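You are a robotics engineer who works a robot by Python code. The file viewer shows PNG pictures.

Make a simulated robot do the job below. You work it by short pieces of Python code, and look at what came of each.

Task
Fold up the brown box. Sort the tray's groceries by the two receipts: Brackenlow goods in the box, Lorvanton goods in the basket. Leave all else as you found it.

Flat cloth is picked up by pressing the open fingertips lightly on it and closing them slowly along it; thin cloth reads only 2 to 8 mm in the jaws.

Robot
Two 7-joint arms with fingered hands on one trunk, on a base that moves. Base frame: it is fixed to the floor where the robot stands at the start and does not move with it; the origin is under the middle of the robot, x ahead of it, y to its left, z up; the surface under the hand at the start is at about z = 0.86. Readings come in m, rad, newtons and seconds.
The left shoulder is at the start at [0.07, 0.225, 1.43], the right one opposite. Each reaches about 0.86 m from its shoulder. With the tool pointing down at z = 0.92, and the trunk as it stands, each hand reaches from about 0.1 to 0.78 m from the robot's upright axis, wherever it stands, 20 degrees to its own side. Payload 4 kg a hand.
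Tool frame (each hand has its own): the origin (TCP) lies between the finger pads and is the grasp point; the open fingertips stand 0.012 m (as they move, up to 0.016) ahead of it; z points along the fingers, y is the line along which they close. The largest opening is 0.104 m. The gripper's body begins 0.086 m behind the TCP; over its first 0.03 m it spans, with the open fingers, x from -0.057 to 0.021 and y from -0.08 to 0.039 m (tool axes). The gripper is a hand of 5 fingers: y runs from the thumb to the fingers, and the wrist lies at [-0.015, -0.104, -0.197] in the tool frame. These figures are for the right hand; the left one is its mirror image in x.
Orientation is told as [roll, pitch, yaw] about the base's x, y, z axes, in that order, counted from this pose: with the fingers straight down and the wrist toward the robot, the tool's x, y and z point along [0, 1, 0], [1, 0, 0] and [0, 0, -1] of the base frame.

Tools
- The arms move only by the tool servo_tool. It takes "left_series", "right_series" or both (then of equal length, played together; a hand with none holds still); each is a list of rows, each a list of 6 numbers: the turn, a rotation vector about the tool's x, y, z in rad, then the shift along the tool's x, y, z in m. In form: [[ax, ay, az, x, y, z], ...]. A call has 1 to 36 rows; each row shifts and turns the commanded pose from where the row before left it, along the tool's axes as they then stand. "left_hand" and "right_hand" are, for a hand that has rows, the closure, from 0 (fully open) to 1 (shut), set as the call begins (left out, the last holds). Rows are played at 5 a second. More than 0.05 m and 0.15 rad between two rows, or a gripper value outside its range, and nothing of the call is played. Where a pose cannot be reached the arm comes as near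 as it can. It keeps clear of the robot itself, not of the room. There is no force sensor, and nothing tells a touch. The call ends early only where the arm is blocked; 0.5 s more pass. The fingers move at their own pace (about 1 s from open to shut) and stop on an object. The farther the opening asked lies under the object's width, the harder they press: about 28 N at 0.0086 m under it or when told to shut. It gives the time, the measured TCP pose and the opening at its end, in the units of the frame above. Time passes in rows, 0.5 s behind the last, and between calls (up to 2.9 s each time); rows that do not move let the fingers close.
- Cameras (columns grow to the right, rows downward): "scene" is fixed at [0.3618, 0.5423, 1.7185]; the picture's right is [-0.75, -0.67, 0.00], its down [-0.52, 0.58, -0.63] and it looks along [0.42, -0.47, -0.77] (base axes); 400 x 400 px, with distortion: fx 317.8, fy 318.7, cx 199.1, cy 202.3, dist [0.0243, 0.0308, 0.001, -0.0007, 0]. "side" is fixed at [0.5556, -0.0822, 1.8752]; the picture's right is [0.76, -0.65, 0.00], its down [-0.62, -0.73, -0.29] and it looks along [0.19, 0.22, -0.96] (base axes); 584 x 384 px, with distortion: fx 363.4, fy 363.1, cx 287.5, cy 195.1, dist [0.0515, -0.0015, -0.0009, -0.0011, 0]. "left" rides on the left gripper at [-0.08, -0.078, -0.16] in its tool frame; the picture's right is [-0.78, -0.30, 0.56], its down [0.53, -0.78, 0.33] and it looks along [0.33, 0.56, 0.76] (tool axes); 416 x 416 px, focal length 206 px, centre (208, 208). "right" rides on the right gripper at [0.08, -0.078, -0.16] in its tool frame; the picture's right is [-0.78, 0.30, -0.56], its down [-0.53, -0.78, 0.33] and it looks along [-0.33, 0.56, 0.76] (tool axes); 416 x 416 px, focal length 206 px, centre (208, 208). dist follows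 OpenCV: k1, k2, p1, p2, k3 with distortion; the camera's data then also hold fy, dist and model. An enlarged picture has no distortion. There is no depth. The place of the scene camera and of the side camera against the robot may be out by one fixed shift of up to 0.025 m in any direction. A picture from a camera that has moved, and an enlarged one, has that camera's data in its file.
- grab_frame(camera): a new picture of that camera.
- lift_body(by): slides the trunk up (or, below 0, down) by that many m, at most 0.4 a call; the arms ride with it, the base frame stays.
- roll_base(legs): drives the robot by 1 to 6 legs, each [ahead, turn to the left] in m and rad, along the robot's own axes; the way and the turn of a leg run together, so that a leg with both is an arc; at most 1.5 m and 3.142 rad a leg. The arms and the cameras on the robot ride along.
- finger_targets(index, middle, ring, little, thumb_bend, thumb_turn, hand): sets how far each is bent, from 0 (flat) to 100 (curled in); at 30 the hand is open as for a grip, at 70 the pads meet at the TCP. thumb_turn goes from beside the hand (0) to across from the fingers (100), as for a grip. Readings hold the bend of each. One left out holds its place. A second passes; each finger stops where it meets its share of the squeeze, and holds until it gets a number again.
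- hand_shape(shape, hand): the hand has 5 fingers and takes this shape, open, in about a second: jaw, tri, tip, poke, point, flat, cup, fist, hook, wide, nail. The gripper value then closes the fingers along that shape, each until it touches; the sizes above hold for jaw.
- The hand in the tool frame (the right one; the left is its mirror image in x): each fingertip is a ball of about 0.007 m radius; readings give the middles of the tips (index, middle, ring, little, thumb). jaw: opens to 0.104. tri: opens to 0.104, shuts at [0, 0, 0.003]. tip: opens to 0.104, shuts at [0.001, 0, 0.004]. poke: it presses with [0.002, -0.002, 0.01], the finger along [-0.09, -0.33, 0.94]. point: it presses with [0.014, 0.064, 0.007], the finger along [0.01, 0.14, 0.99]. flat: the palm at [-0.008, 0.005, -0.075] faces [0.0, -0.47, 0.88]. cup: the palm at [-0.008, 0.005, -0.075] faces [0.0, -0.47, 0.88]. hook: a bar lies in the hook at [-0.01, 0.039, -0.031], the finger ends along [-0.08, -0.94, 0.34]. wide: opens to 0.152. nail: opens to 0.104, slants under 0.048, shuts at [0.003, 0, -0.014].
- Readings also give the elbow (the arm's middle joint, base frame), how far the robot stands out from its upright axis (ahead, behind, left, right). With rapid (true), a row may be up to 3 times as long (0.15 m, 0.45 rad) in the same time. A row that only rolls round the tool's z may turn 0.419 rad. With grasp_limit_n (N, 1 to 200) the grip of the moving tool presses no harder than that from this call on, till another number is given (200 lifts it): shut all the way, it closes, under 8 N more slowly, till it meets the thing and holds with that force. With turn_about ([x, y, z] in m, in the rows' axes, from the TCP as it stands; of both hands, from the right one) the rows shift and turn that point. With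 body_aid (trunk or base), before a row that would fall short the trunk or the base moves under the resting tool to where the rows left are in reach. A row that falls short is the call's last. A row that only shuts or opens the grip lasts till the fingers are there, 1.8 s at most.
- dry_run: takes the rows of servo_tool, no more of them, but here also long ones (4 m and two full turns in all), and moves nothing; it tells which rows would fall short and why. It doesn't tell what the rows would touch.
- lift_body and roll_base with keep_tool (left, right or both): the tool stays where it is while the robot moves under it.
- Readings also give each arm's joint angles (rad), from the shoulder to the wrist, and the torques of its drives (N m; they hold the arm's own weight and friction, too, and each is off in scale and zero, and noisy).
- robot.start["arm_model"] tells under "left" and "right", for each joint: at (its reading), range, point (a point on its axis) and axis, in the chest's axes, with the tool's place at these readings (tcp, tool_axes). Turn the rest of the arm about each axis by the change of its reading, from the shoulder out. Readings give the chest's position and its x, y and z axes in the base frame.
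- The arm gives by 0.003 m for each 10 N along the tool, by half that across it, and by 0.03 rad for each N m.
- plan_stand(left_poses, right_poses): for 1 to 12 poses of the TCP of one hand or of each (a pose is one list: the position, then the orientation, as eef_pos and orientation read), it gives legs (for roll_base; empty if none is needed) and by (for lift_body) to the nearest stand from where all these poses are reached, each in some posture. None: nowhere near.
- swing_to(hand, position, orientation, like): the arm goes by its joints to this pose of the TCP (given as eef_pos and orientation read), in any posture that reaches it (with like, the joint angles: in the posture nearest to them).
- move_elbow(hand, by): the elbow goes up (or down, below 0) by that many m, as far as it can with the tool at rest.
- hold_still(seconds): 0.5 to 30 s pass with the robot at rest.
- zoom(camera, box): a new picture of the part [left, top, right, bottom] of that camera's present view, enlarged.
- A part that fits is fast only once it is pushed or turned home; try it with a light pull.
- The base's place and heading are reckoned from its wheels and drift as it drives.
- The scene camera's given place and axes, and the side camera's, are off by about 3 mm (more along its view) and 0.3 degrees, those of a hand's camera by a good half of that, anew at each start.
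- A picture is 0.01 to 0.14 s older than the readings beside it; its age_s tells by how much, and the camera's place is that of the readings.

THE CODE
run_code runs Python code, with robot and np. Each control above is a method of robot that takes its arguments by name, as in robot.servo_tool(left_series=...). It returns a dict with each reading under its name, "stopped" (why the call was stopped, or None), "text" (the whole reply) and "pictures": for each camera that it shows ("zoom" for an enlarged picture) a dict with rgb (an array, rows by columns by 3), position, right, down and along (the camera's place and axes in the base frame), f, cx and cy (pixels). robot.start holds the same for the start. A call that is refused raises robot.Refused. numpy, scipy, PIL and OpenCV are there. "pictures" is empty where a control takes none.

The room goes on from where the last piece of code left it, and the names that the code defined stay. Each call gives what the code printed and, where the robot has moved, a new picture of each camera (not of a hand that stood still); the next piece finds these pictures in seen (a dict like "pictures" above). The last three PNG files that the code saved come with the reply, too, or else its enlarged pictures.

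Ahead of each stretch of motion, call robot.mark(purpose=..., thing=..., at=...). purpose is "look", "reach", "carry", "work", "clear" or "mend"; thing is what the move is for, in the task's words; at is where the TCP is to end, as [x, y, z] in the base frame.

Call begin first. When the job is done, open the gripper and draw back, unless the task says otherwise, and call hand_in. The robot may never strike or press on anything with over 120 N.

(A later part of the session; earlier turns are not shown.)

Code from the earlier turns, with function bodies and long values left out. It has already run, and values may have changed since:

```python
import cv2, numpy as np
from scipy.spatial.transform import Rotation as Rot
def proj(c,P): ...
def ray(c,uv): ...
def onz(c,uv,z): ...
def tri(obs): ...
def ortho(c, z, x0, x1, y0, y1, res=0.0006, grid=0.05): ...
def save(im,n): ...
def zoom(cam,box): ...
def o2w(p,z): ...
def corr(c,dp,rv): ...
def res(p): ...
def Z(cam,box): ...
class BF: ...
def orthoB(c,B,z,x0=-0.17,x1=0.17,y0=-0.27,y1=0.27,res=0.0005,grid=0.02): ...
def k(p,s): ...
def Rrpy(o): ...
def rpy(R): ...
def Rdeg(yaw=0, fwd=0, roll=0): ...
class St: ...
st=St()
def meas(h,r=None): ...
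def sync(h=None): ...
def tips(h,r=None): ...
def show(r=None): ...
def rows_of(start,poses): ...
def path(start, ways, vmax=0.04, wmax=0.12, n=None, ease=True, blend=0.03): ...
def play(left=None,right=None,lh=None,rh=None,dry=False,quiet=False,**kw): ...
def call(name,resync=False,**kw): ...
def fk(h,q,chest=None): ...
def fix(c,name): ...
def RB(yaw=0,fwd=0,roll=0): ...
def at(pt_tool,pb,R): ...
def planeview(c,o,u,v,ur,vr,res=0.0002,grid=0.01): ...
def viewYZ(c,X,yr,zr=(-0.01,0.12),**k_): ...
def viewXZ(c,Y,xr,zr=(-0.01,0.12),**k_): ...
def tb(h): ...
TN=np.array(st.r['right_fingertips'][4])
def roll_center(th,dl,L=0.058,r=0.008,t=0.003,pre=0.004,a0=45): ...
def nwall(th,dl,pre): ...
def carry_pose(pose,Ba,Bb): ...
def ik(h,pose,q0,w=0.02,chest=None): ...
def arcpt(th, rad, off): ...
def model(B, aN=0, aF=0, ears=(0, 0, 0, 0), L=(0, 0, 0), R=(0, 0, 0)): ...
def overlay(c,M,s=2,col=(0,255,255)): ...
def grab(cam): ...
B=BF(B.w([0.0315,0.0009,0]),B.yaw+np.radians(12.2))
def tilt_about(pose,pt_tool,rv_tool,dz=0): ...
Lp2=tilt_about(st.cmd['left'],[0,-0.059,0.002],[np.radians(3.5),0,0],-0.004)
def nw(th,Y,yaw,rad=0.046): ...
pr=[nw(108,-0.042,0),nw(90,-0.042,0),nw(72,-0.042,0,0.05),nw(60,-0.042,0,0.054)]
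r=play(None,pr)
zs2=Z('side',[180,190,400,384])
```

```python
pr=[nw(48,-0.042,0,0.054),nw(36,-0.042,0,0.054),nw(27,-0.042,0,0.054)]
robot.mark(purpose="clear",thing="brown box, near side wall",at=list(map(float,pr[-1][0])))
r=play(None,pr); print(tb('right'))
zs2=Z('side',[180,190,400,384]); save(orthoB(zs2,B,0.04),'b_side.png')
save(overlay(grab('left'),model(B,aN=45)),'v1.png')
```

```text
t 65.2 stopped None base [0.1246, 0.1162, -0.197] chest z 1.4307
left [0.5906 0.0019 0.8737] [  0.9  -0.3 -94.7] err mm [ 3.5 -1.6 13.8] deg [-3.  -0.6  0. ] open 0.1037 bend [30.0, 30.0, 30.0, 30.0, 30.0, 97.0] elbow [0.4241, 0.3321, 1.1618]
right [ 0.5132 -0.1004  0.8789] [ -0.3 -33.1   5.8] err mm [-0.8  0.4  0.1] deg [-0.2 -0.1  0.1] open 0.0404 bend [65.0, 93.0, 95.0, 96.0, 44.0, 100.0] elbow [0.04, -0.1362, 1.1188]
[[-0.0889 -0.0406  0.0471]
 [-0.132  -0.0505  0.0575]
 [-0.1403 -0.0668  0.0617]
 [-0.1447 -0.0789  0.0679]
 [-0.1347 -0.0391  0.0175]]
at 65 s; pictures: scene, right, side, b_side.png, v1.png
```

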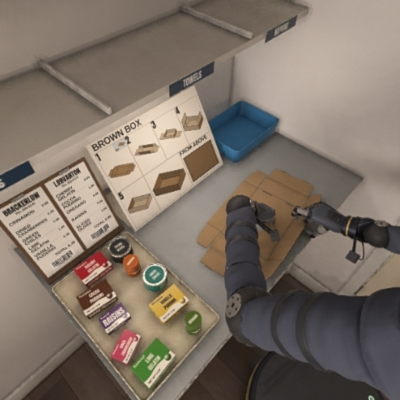

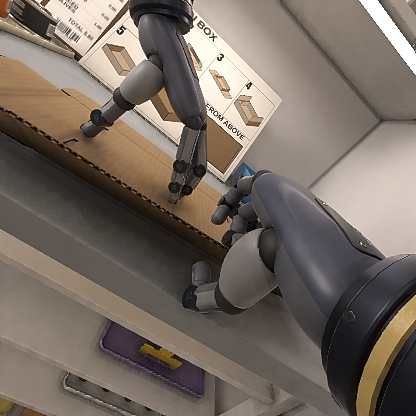

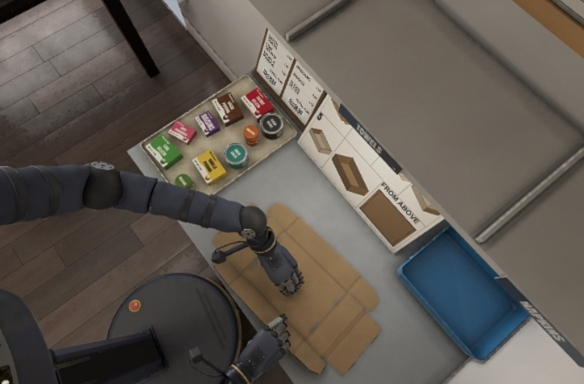

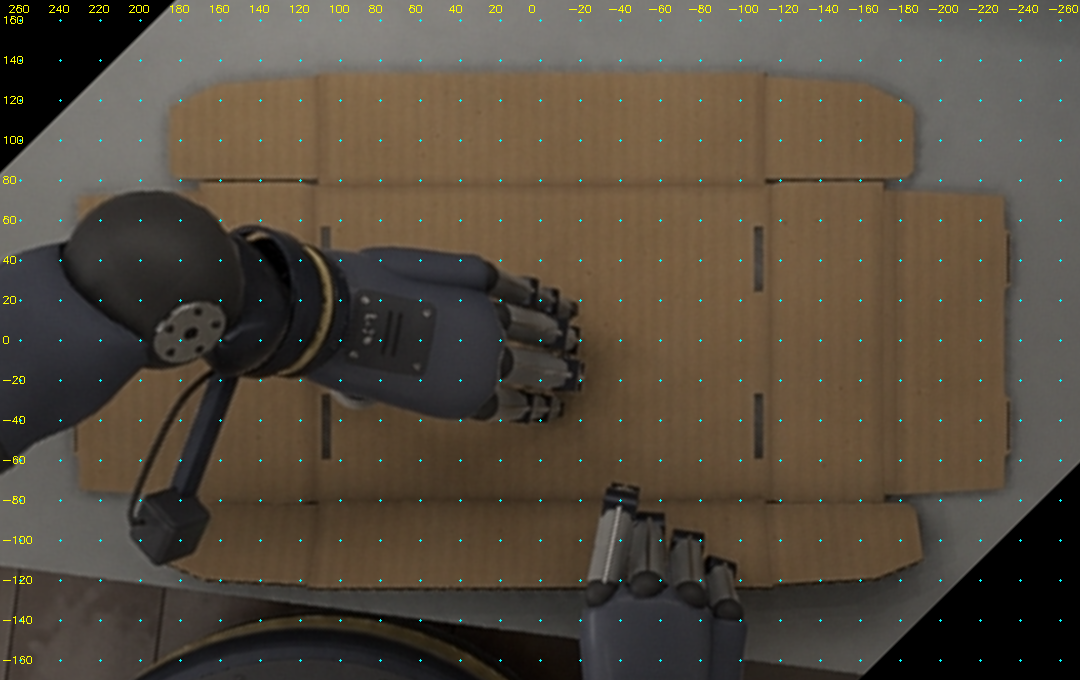

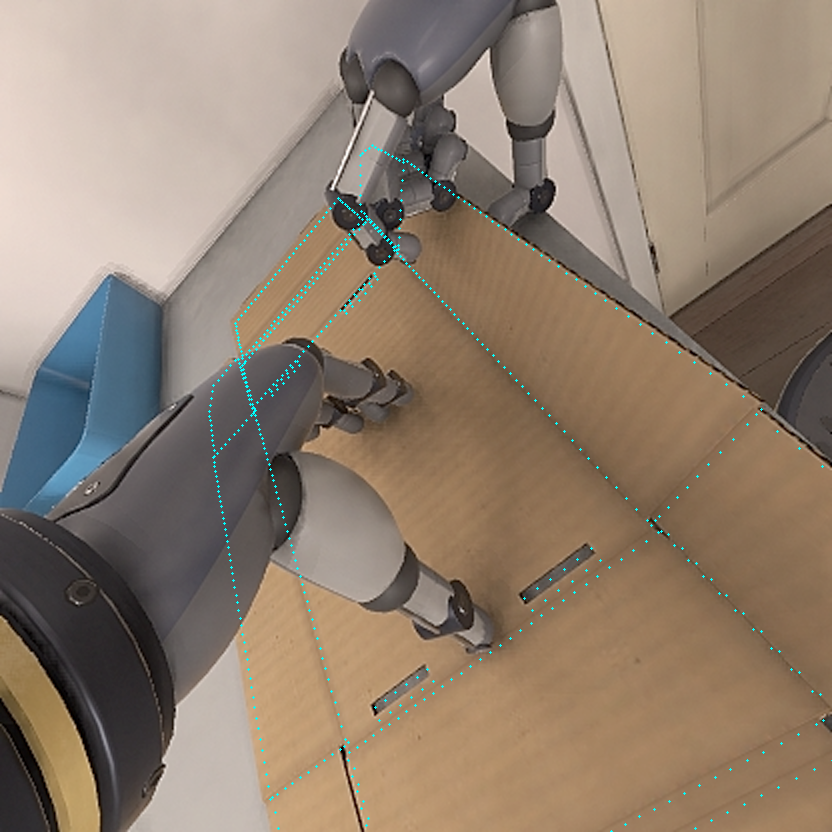

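```python
a=zoom('left',[160,50,290,180]); b=zoom('right',[160,170,290,300]); c=Z('scene',[260,180,340,260])
print(tb('right'), B.b(a['position']), B.b(b['position']))
```

```text
[[-0.0889 -0.0406  0.0471]
 [-0.132  -0.0505  0.0575]
 [-0.1403 -0.0668  0.0617]
 [-0.1447 -0.0789  0.0679]
 [-0.1347 -0.0391  0.0175]] [-0.0843  0.1437  0.1737] [-0.2563  0.0373  0.1138]
at 65 s; pictures: 089_zoom.png, 090_zoom.png, 091_zoom.png
```

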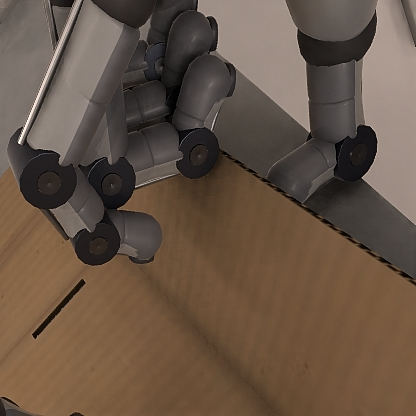

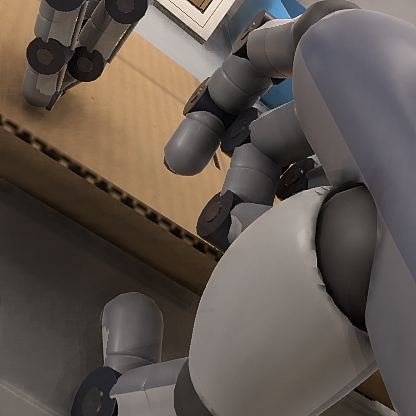

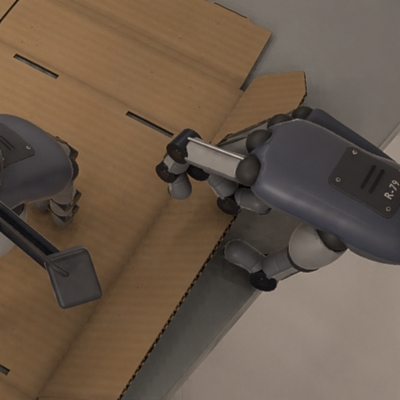

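```python
B=BF(B.w([0.001,0,0]),B.yaw)
pL,RL=meas('left')
Lh=(B.w([0.010,0.050,0.001]),RB(-92,-2.7))
pl=[st.cmd['left'],(pL+[0,0,-0.003],RL),(pL+[0.004,0,0.008],RL),(B.w([0.002,0.051,0.024]),RB(-95,0)),(B.w([0.010,0.050,0.018]),RB(-92,-0.5)),(B.w([0.010,0.050,0.008]),RB(-92,-1.5)),Lh]
pr=[nw(36,-0.042,0,0.052),nw(42,-0.042,0,0.05)]
robot.mark(purpose="reach",thing="brown box floor",at=list(map(float,Lh[0])))
r=play(pl,pr); print(tb('left'))
zs2=Z('side',[180,190,400,384]); save(orthoB(zs2,B,0.048),'b_side.png')
save(overlay(grab('left'),model(B,aN=55)),'v1.png')
```

```text
t 67.3 stopped None base [0.1246, 0.1163, -0.197] chest z 1.4301
left [ 0.6217 -0.      0.8744] [  0.7   0.1 -86.3] err mm [ 2.9 -2.  14.4] deg [-2.6 -0.9  0.2] open 0.1014 bend [30.0, 32.0, 30.0, 30.0, 30.0, 97.0] elbow [0.4287, 0.32, 1.1619]
right [ 0.5226 -0.1004  0.8899] [ -0.3 -33.1   5.7] err mm [-1.2 -0.5  0.7] deg [-0.2 -0.1  0. ] open 0.0407 bend [65.0, 93.0, 95.0, 96.0, 43.0, 100.0] elbow [0.0534, -0.1775, 1.1183]
[[ 0.0048 -0.01    0.012 ]
 [ 0.0203 -0.0096  0.0131]
 [ 0.0387 -0.0133  0.0158]
 [ 0.0531 -0.0102  0.0353]
 [ 0.015   0.1075  0.0135]]
at 67 s; pictures: scene, right, left, side, b_side.png, v1.png
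```

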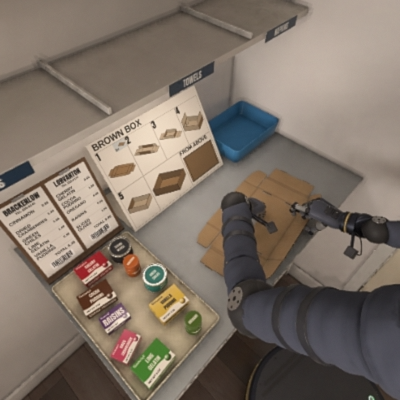

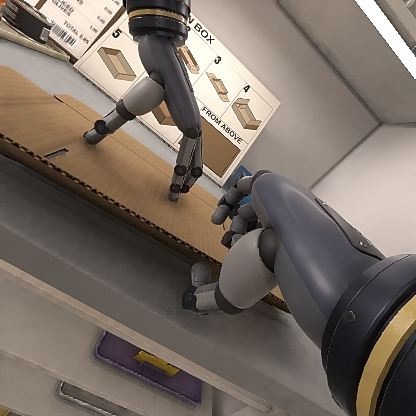

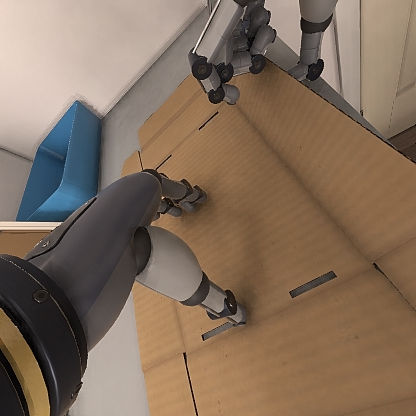

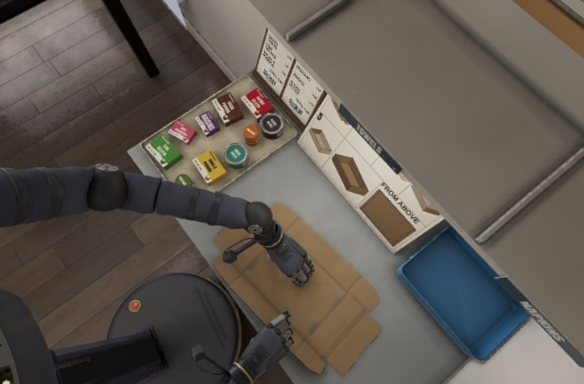

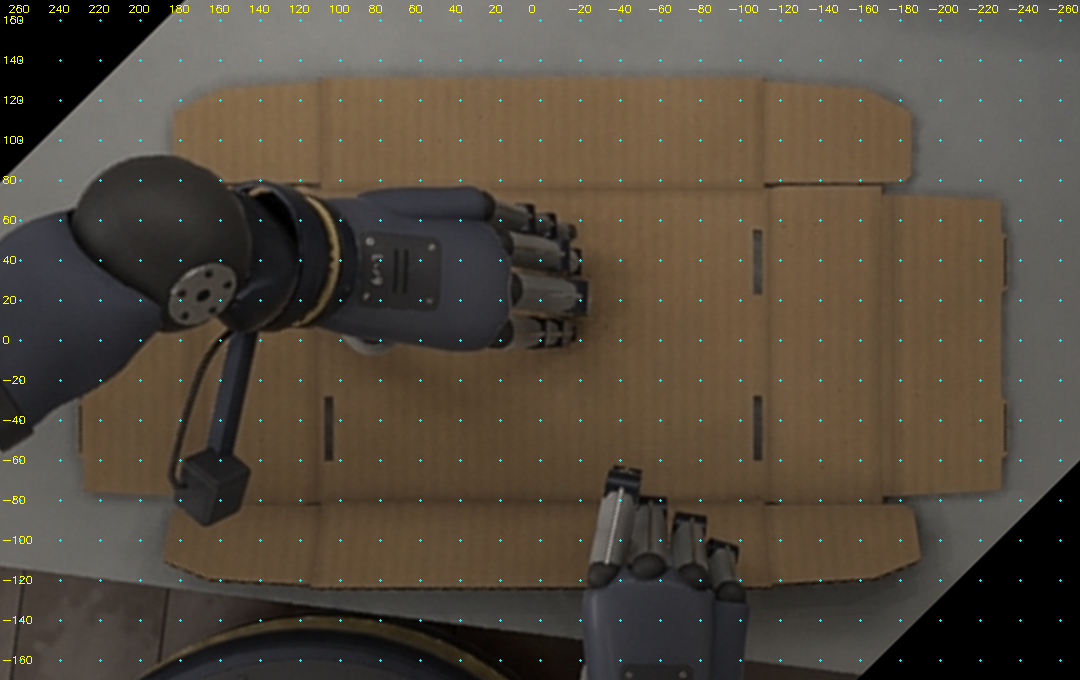

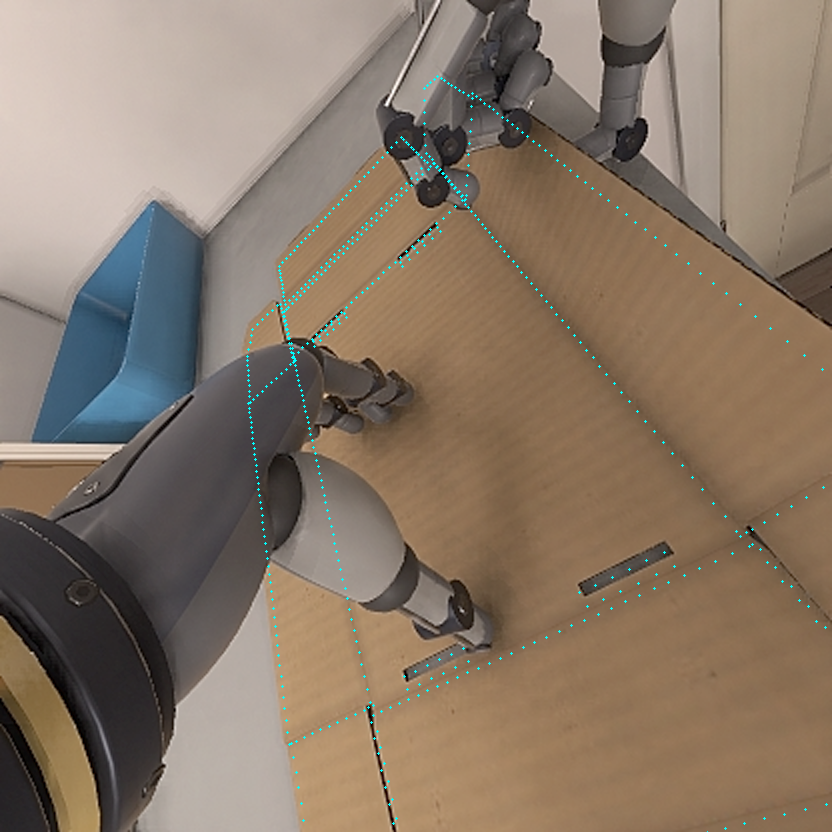

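```python
def nw(th,Y,fwd=33,rad=0.046):
    c=arcpt(th,rad,0.0095); return at(TN,[-0.082-c[0],Y,c[1]],RB(0,fwd))
pr=[nw(52,-0.043),nw(68,-0.044),nw(86,-0.045),nw(104,-0.045),nw(121,-0.045,31),nw(137,-0.045,27),nw(151,-0.045,23),nw(162,-0.045,20),nw(169,-0.045,18)]
robot.mark(purpose="work",thing="brown box, near side wall",at=list(map(float,pr[-1][0])))
r=play(None,pr); print(tb('right')); print(r['right_joint torques'])
save(overlay(grab('left'),model(B,aN=165)),'v1.png')
```

```text
t 69.6 stopped None base [0.1245, 0.1163, -0.198] chest z 1.4305
left [ 0.6231 -0.0013  0.8728] [  1.3   0.2 -85.4] err mm [ 4.3 -3.3 12.8] deg [-2.4 -1.5  1.1] open 0.1043 bend [30.0, 27.0, 30.0, 30.0, 29.0, 97.0] elbow [0.4285, 0.3195, 1.1637]
right [ 0.6021 -0.0955  0.8852] [ -0.1 -17.6   5.4] err mm [-8.  -0.9 12.5] deg [-0.1  0.3 -0.1] open 0.0385 bend [65.0, 93.0, 95.0, 96.0, 47.0, 100.0] elbow [0.2078, -0.2835, 1.1497]
[[ 0.0058 -0.0444  0.0484]
 [-0.0342 -0.0547  0.0699]
 [-0.04   -0.0705  0.0761]
 [-0.0427 -0.0825  0.0832]
 [-0.0461 -0.0443  0.0346]]
[7.65, 1.69, 3.42, -0.63, -0.32, 0.01, -0.11]
at 70 s; pictures: scene, right, side, v1.png
```

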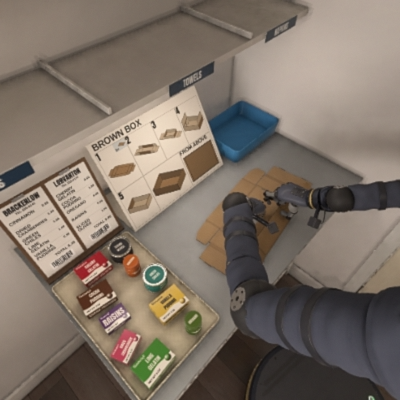

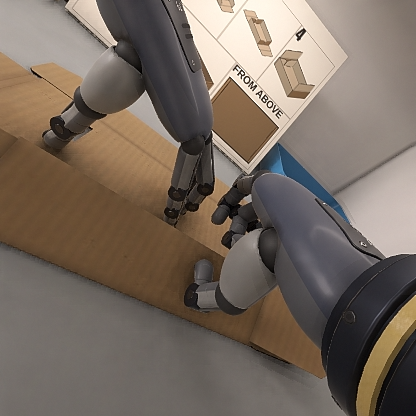

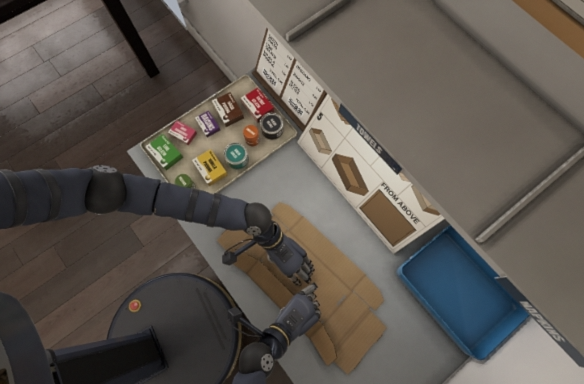

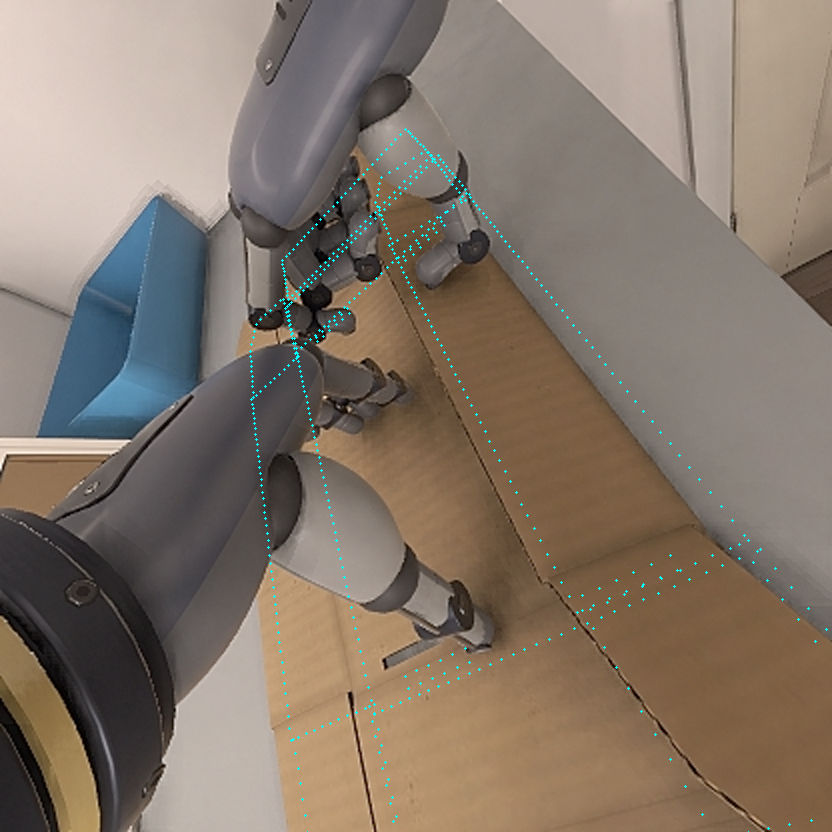

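```python
zs2=Z('side',[180,190,400,384]); save(orthoB(zs2,B,0.003),'b_side0.png')
pr=[nw(150,-0.045,22),nw(128,-0.045,27),nw(106,-0.045,31),nw(84,-0.045,33,0.048),nw(66,-0.045,33,0.05),nw(56,-0.045,33,0.05)]
robot.mark(purpose="clear",thing="brown box, near side wall",at=list(map(float,pr[-1][0])))
r=play(None,pr); print(tb('right'))
zs2=Z('side',[180,190,400,384]); save(orthoB(zs2,B,0.003),'b_side.png')
```

```text
t 72.0 stopped None base [0.1246, 0.1162, -0.197] chest z 1.4302
left [ 0.6262 -0.006   0.8733] [  1.   -0.3 -85.7] err mm [ 7.4 -8.  13.3] deg [-3.  -1.2  0.8] open 0.1039 bend [30.0, 30.0, 30.0, 30.0, 30.0, 97.0] elbow [0.4265, 0.3169, 1.1628]
right [ 0.531  -0.1035  0.9008] [  0.1 -33.1   5.7] err mm [-0.7 -1.4  1.9] deg [ 0.1 -0.1  0.2] open 0.0408 bend [65.0, 93.0, 95.0, 96.0, 43.0, 100.0] elbow [0.0611, -0.2199, 1.1294]
[[-0.0724 -0.0456  0.069 ]
 [-0.1167 -0.0561  0.0791]
 [-0.1238 -0.0719  0.0835]
 [-0.1282 -0.084   0.0896]
 [-0.1184 -0.0445  0.0395]]
at 72 s; pictures: scene, right, left, side, b_side0.png, b_side.png
```

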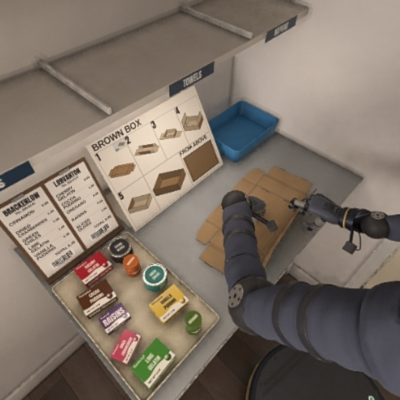

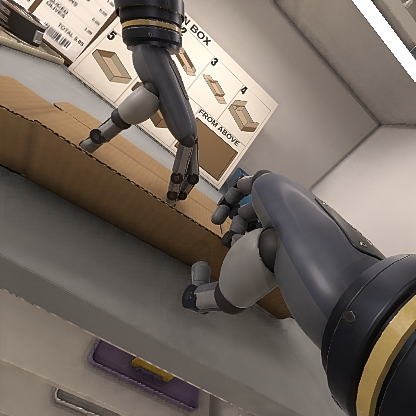

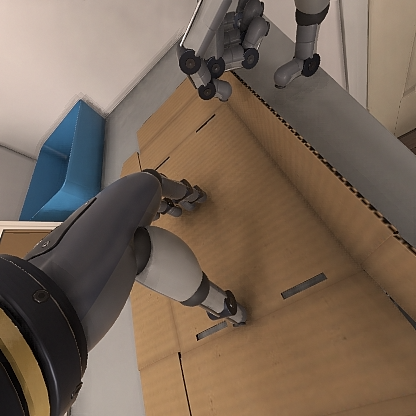

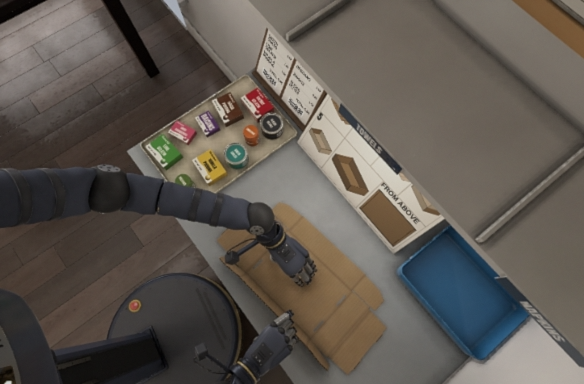

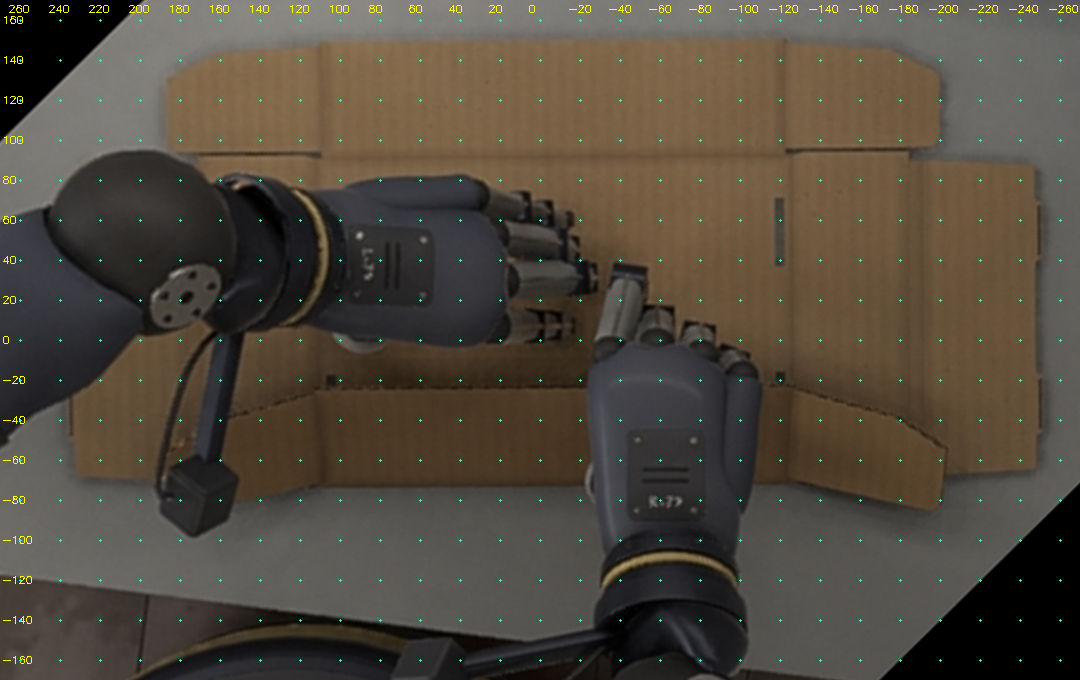

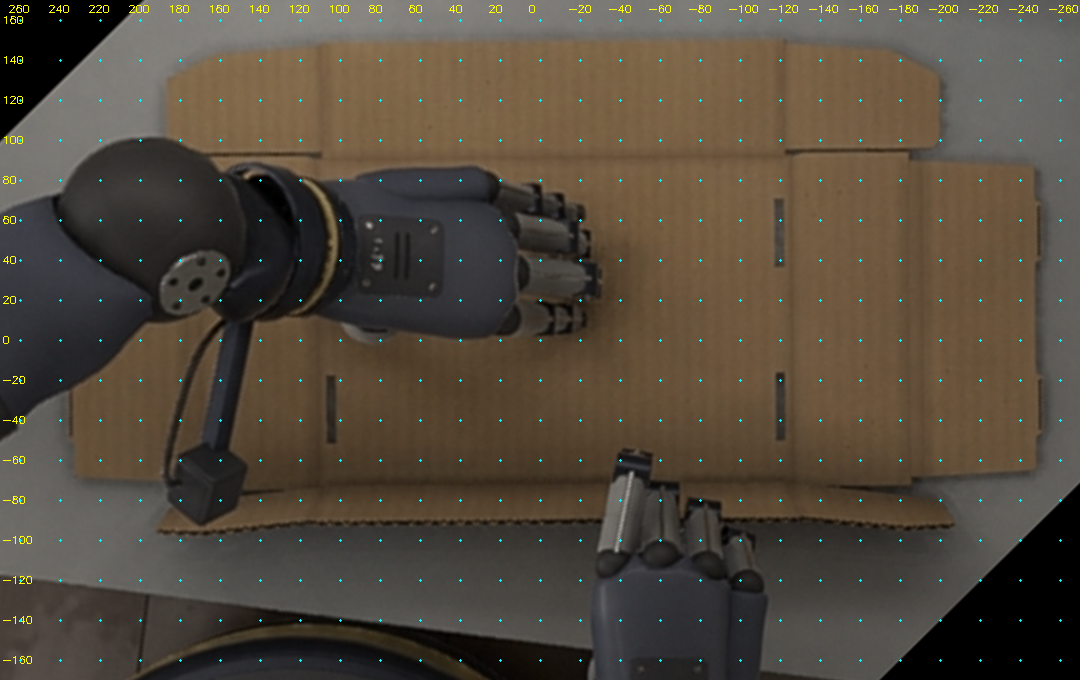

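```python
B=BF(B.w([0.0103,-0.0073,0]),B.yaw+np.radians(0.35))
PC=np.array([0.002,0,-0.0145])
c=arcpt(74,0.0495,0); Rp=at(PC,[-0.082-c[0],-0.030,c[1]],RB(0,16))
pr=path(st.cmd['right'],[Rp],n=3)
robot.mark(purpose="reach",thing="brown box, near side wall",at=list(map(float,Rp[0])))
r=play(None,pr,quiet=True)
r=play(None,[Rp,Rp],rh=1.0,grasp_limit_n=12); print(tb('right'))
a=zoom('left',[160,10,320,170])
```

```text
Traceback (most recent call last):
  File "code41", line 7, in <module>
    r=play(None,pr,quiet=True)
  File "code12", line 63, in play
    r=robot.servo_tool(**a,**kw); st.r=r
Refused: row 2 steps farther than a row can; nothing moved
at 72 s; pictures: scene, side
```

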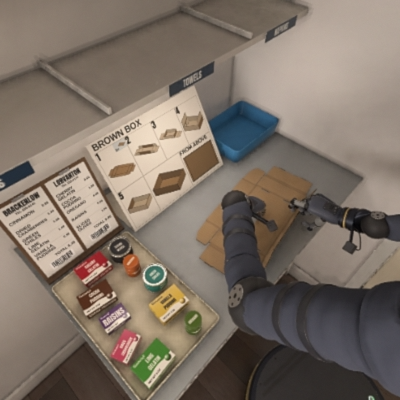

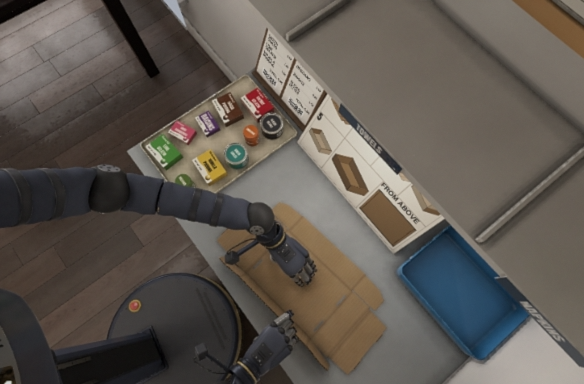

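```python
pr=path(st.cmd['right'],[Rp])
r=play(None,pr,quiet=True)
r=play(None,[Rp],rh=1.0,grasp_limit_n=12); print(tb('right'))
a=zoom('left',[160,10,320,170])
```

```text
t 75.4 stopped None base [0.1246, 0.1162, -0.197] chest z 1.4302
left [ 0.6259 -0.0058  0.8734] [  1.   -0.3 -85.9] err mm [ 7.1 -7.8 13.4] deg [-3.  -1.2  0.6] open 0.1039 bend [30.0, 30.0, 30.0, 30.0, 30.0, 97.0] elbow [0.4291, 0.3213, 1.1654]
right [ 0.5353 -0.0978  0.8953] [  0.2 -16.    5.8] err mm [-1.4 -1.6  1.2] deg [0.2 0.  0. ] open 0.0 bend [76.0, 94.0, 96.0, 97.0, 50.0, 100.0] elbow [0.1455, -0.3032, 1.1579]
[[-0.0934 -0.0278  0.0508]
 [-0.1113 -0.0429  0.082 ]
 [-0.1152 -0.0584  0.0894]
 [-0.1183 -0.0695  0.0958]
 [-0.108  -0.0307  0.0486]]
at 75 s; pictures: scene, right, side, 107_zoom.png
```

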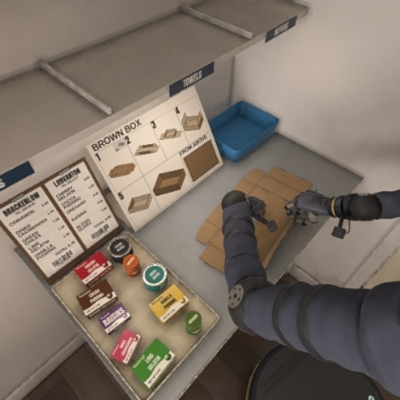

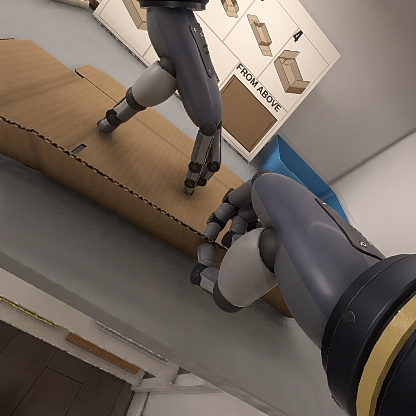

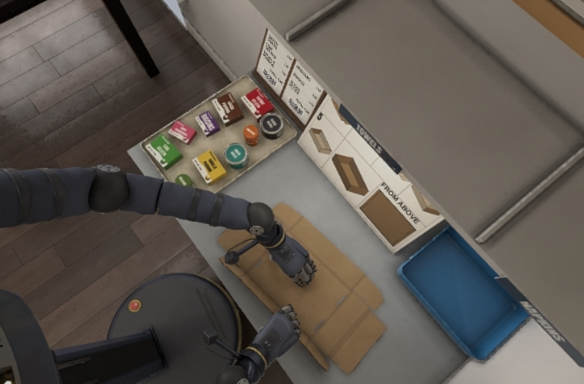

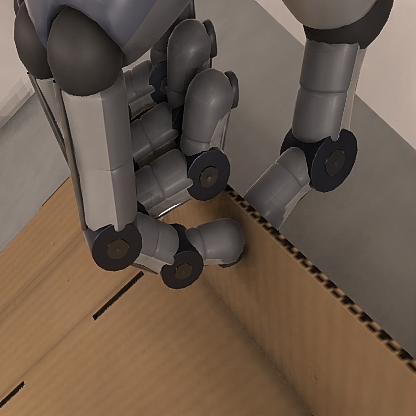

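```python
Bn=BF([0.4635+0.056,0.0,0.859],np.radians(-1.6))
Rt=carry_pose(st.cmd['right'],B,Bn)
pL,RL=meas('left')
Lt=(Bn.w([0.165,0.075,0.045]),Bn.R@Rdeg(-22,0))
pl=[(pL+[-0.004,0.004,0.0],RL),(pL+[-0.002,0.005,0.02],RL)]; pl+=path(pl[-1],[Lt])
pr=[st.cmd['right']]*2+path(st.cmd['right'],[Rt],n=len(pl)-2)
robot.mark(purpose="carry",thing="brown box blank, to the table's edge",at=list(map(float,Rt[0])))
r=play(pl,pr); B=Bn
robot.mark(purpose="reach",thing="brown box, far side wall",at=list(map(float,Lt[0])))
r=call('hand_shape',shape='hook',hand='left'); print(r['left_fingertips'],r['left_bend']); print(tb('left'))
zs2=Z('side',[170,170,390,384]); save(orthoB(zs2,B,0.003),'b_side.png')
```

```text
t 78.5 stopped None base [0.1246, 0.1162, -0.197] chest z 1.4305
left [0.6877 0.072  0.9045] [ -0.2  -0.3 -23.5] err mm [1.2 1.6 0.5] deg [-0.3 -0.2  0.1] open 0.1035 bend [30.0, 30.0, 30.0, 30.0, 30.0, 97.0] elbow [0.3644, 0.3375, 1.1273]
right [ 0.4273 -0.0282  0.8943] [  0.1 -16.3  -1.7] err mm [0.3 1.2 0.2] deg [ 0.1 -0.3 -0. ] open 0.0 bend [76.0, 100.0, 100.0, 100.0, 50.0, 100.0] elbow [0.0611, -0.251, 1.1401]
[[-0.0078, 0.0342, -0.0163], [0.0102, 0.0391, -0.0091], [0.0282, 0.0341, -0.014], [0.0472, 0.0248, -0.0282], [-0.0482, 0.0487, -0.0417]] [58.0, 50.0, 54.0, 63.0, 77.0, 17.0]
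[[0.195  0.0568 0.062 ]
 [0.2063 0.0716 0.0547]
 [0.2084 0.0902 0.0596]
 [0.2068 0.1113 0.0737]
 [0.1932 0.014  0.0875]]
at 80 s; pictures: scene, right, left, side, b_side.png
```

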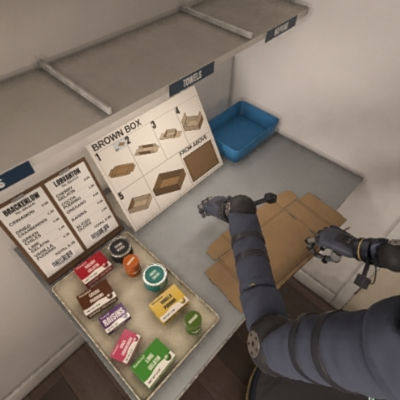

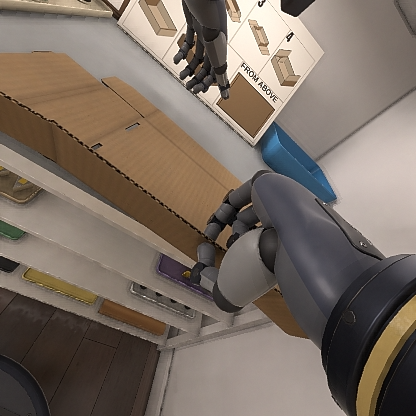

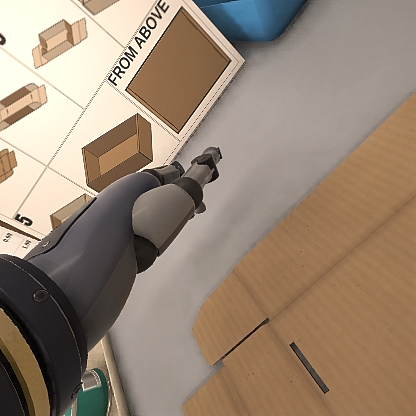

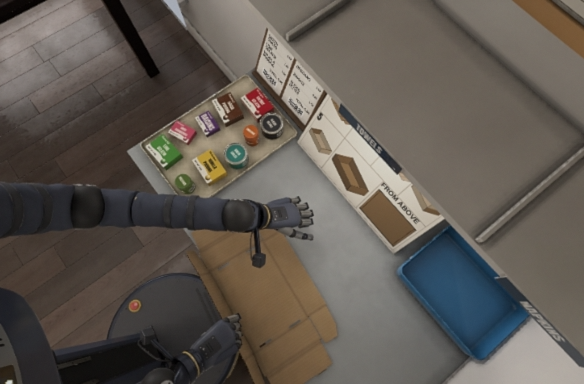

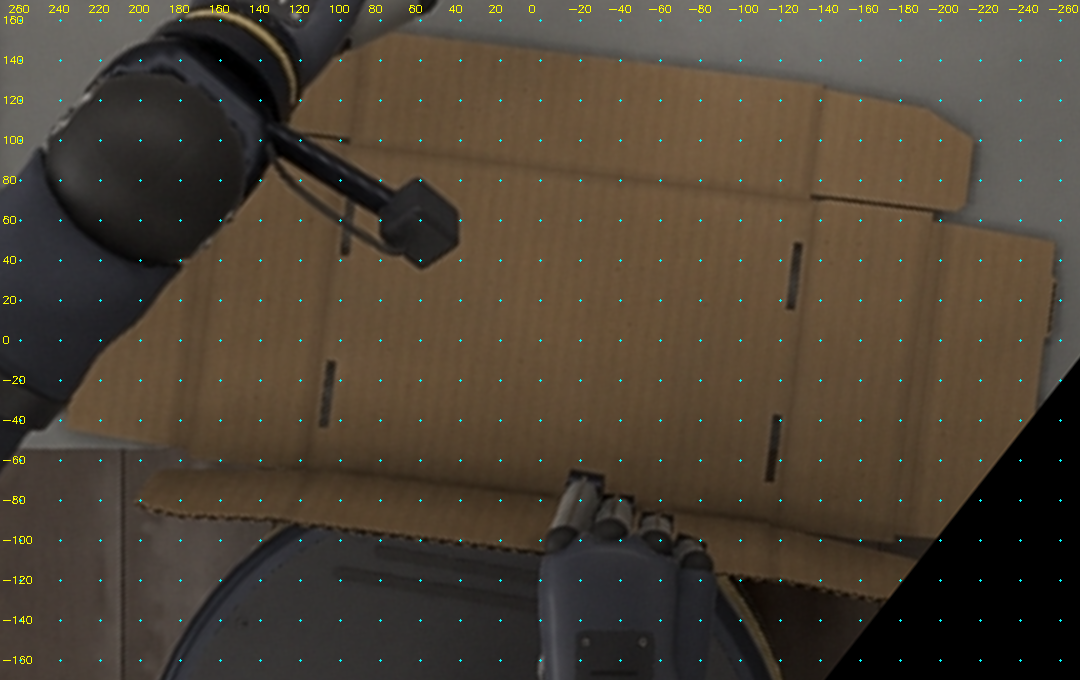

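```python
B=BF(Bn.w([0.0025,-0.0102,0]),Bn.yaw+np.radians(-6.9)); T=Bn   # T: table-edge frame, edge at X=-0.056
def rot_line(pose,o,ax,deg):
    Q=Rot.from_rotvec(np.array(ax)*np.radians(deg)).as_matrix(); return (o+Q@(pose[0]-o),Q@pose[1])
Rflat=st.cmd['right']
pr=[rot_line(Rflat,T.w([-0.056,0,0]),-T.R[:,1],a) for a in (2,5,8,10.5,12)]
HM=np.array([0.0102,0.0391,-0.0091]); HI=np.array([-0.0078,0.0342,-0.0163])
Lq=at(HM,[0.162,0.095,0.012],RB(-10,0))
pl=path(st.cmd['left'],[Lq],n=5)
robot.mark(purpose="work",thing="brown box, far side wall",at=list(map(float,Lq[0])))
r=play(pl,pr); print(tb('left'))
a=zoom('left',[140,110,340,310]); b=Z('scene',[190,170,330,310]); c=zoom('right',[60,0,260,200])
```

```text
t 81.6 stopped None base [0.1246, 0.1162, -0.197] chest z 1.4305
left [0.6571 0.0644 0.8615] [ -0.1   0.3 -18.4] err mm [ 1.4  1.9 -0.4] deg [0.  0.3 0.1] open 0.04 bend [59.0, 52.0, 58.0, 68.0, 76.0, 13.0] elbow [0.3427, 0.3163, 1.1146]
right [ 0.4204 -0.0283  0.8881] [  0.3 -27.8  -1.8] err mm [-0.1  0.9  2.1] deg [ 0.3  0.1 -0. ] open 0.0 bend [76.0, 100.0, 100.0, 100.0, 50.0, 100.0] elbow [0.0358, -0.2364, 1.1448]
[[0.1543 0.0811 0.0189]
 [0.1614 0.0973 0.0121]
 [0.1581 0.1166 0.0182]
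 [0.1511 0.1363 0.0326]
 [0.1628 0.038  0.044 ]]
at 82 s; pictures: scene, right, left, side, 114_zoom.png, 115_zoom.png, 116_zoom.png
```

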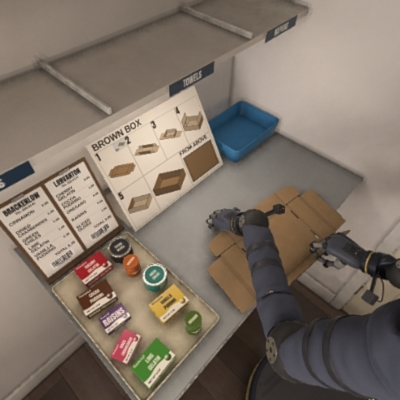

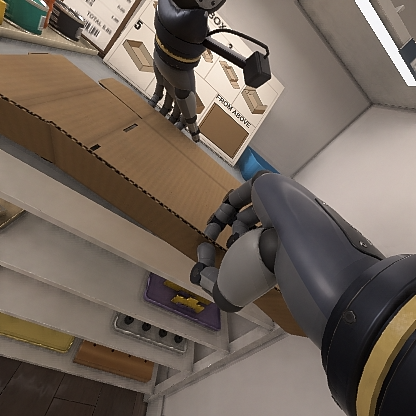

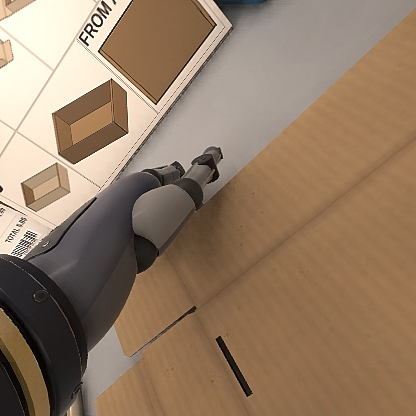

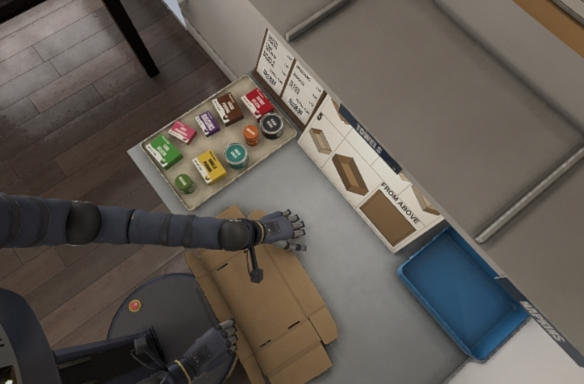

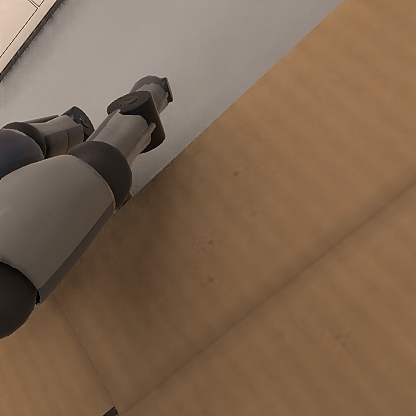

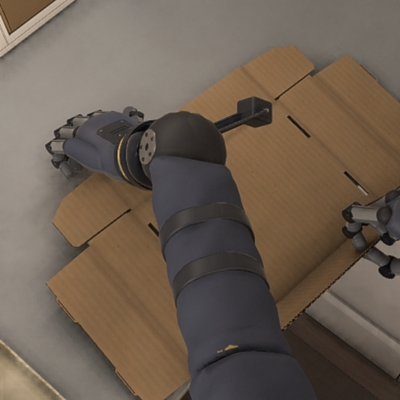

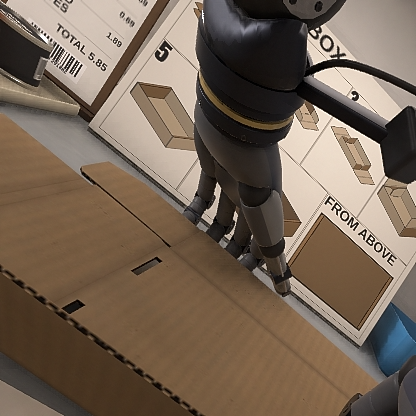

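```python
gl=seen['left']
p,e=tri([(b,(130,209)),(c,(169,246)),(gl,(195,308))]); print('FL junction',B.b(p),e)
p,e=tri([(b,(73,246)),(c,(82,171)),(gl,(128,357))]); print('FL ear inner tip',B.b(p),e)
def tiltM(M,deg):
    Q=Rot.from_rotvec(-T.R[:,1]*np.radians(deg)).as_matrix(); o=T.w([-0.056,0,0]); return {k_:(v-o)@Q.T+o for k_,v in M.items()}
save(np.hstack([overlay(c,tiltM(model(B,aN=72),8)),overlay(gl,tiltM(model(B,aN=72),8))]),'v1.png')
```

```text
FL junction [0.0782 0.1152 0.0317] [0.0009343161840932901, 0.0010543417963885544, 0.00040527463056401795]
FL ear inner tip [0.0815 0.1897 0.033 ] [0.0017223811353491525, 0.002135685740857895, 0.001997253030829171]
at 82 s; pictures: v1.png
```

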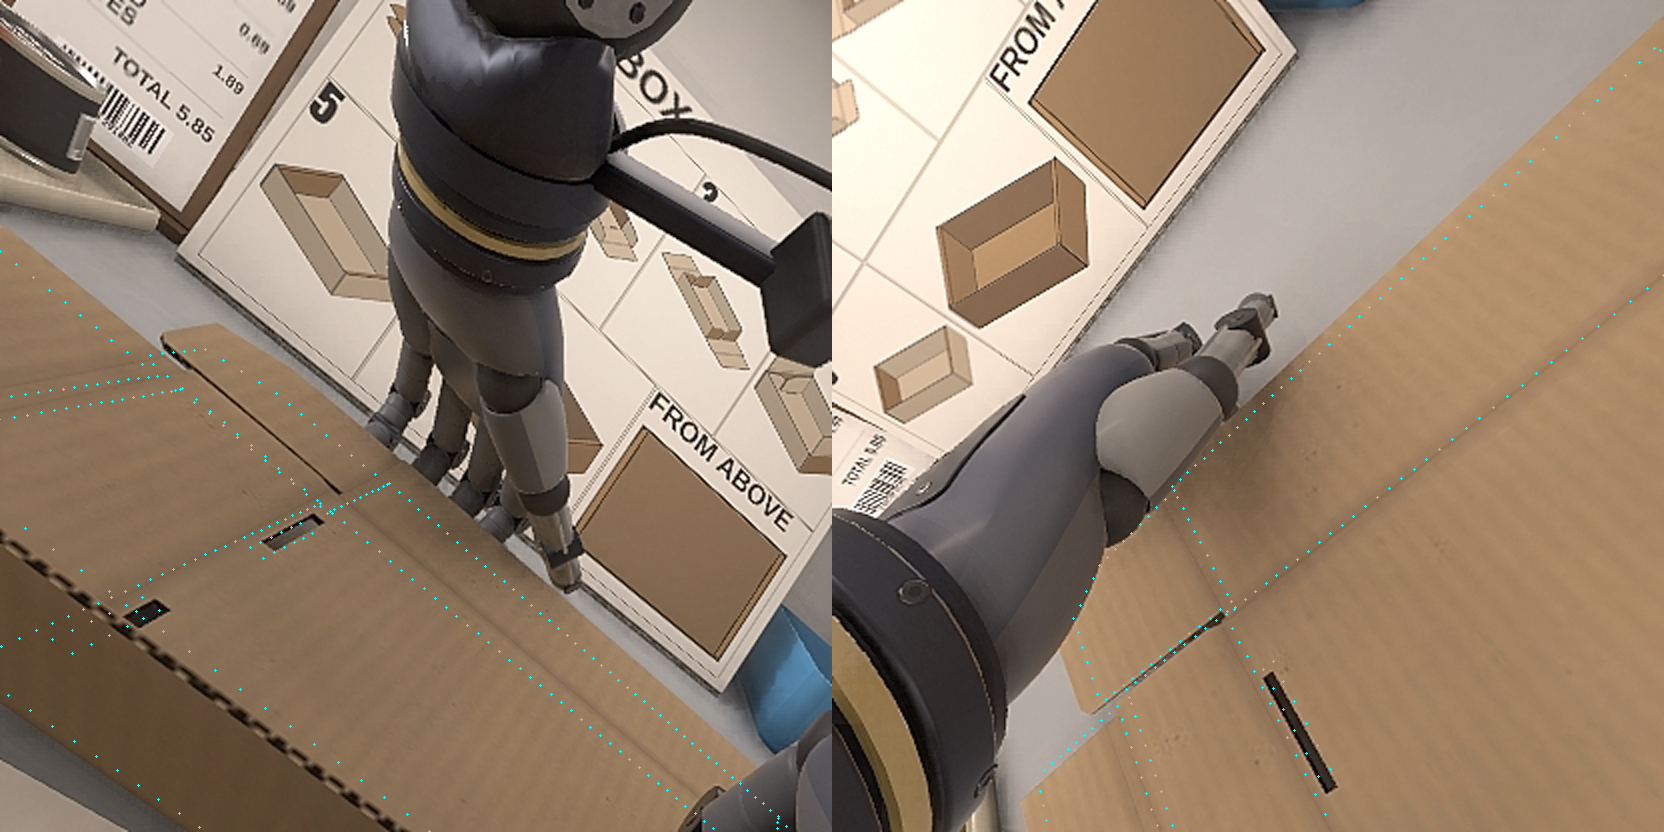

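```python
HI=np.array(st.r['left_fingertips'][0]); HM=np.array(st.r['left_fingertips'][1])
Rk=RB(-17,0,-10)
print((np.array(st.r['left_fingertips'])-HM)@(B.R.T@Rk).T)
def hk(X,z=0.0105,Y=0.095,R=None): return at(HM,[X,Y,z],Rk if R is None else R)
pl=[hk(0.160,0.0115,R=RB(-14,0,-5)),hk(0.154),hk(0.142),hk(0.131),hk(0.122),hk(0.122)]
pr=[st.cmd['right']]*4+[rot_line(Rflat,T.w([-0.056,0,0]),-T.R[:,1],a) for a in (11,10)]
robot.mark(purpose="reach",thing="brown box, far side wall",at=list(map(float,pl[-1][0])))
r=play(pl,pr); print(tb('left'))
zs2=Z('side',[170,170,390,384]); save(orthoB(zs2,T,0.015),'b_side.png')
b=Z('scene',[190,170,330,310]); c=zoom('right',[60,0,260,200])
save(np.hstack([cv2.resize(b['rgb'],(832,832)),cv2.resize(c['rgb'],(832,832))]),'v1.png')
```

```text
[[-0.0086 -0.0138  0.0097]
 [ 0.      0.      0.    ]
 [-0.0007  0.0203  0.0028]
 [-0.0046  0.0428  0.0137]
 [-0.0042 -0.0528  0.0415]]
t 83.2 stopped None base [0.1246, 0.1162, -0.197] chest z 1.4305
left [0.6207 0.0719 0.8625] [ -9.9  -0.1 -25.4] err mm [2.9 0.6 0.9] deg [ 0.  -0.1  0.1] open 0.04 bend [59.0, 52.0, 58.0, 68.0, 76.0, 13.0] elbow [0.3206, 0.3669, 1.1162]
right [ 0.4209 -0.0287  0.8886] [  0.2 -26.   -1.3] err mm [-0.5  0.6  1.2] deg [ 0.2 -0.   0.4] open 0.0 bend [76.0, 100.0, 100.0, 100.0, 50.0, 100.0] elbow [0.0367, -0.2387, 1.1437]
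[[0.1162 0.0822 0.0212]
 [0.1248 0.0961 0.0115]
 [0.124  0.1164 0.0143]
 [0.1201 0.1389 0.0253]
 [0.1206 0.0432 0.053 ]]
at 83 s; pictures: scene, left, side, b_side.png, v1.png
```

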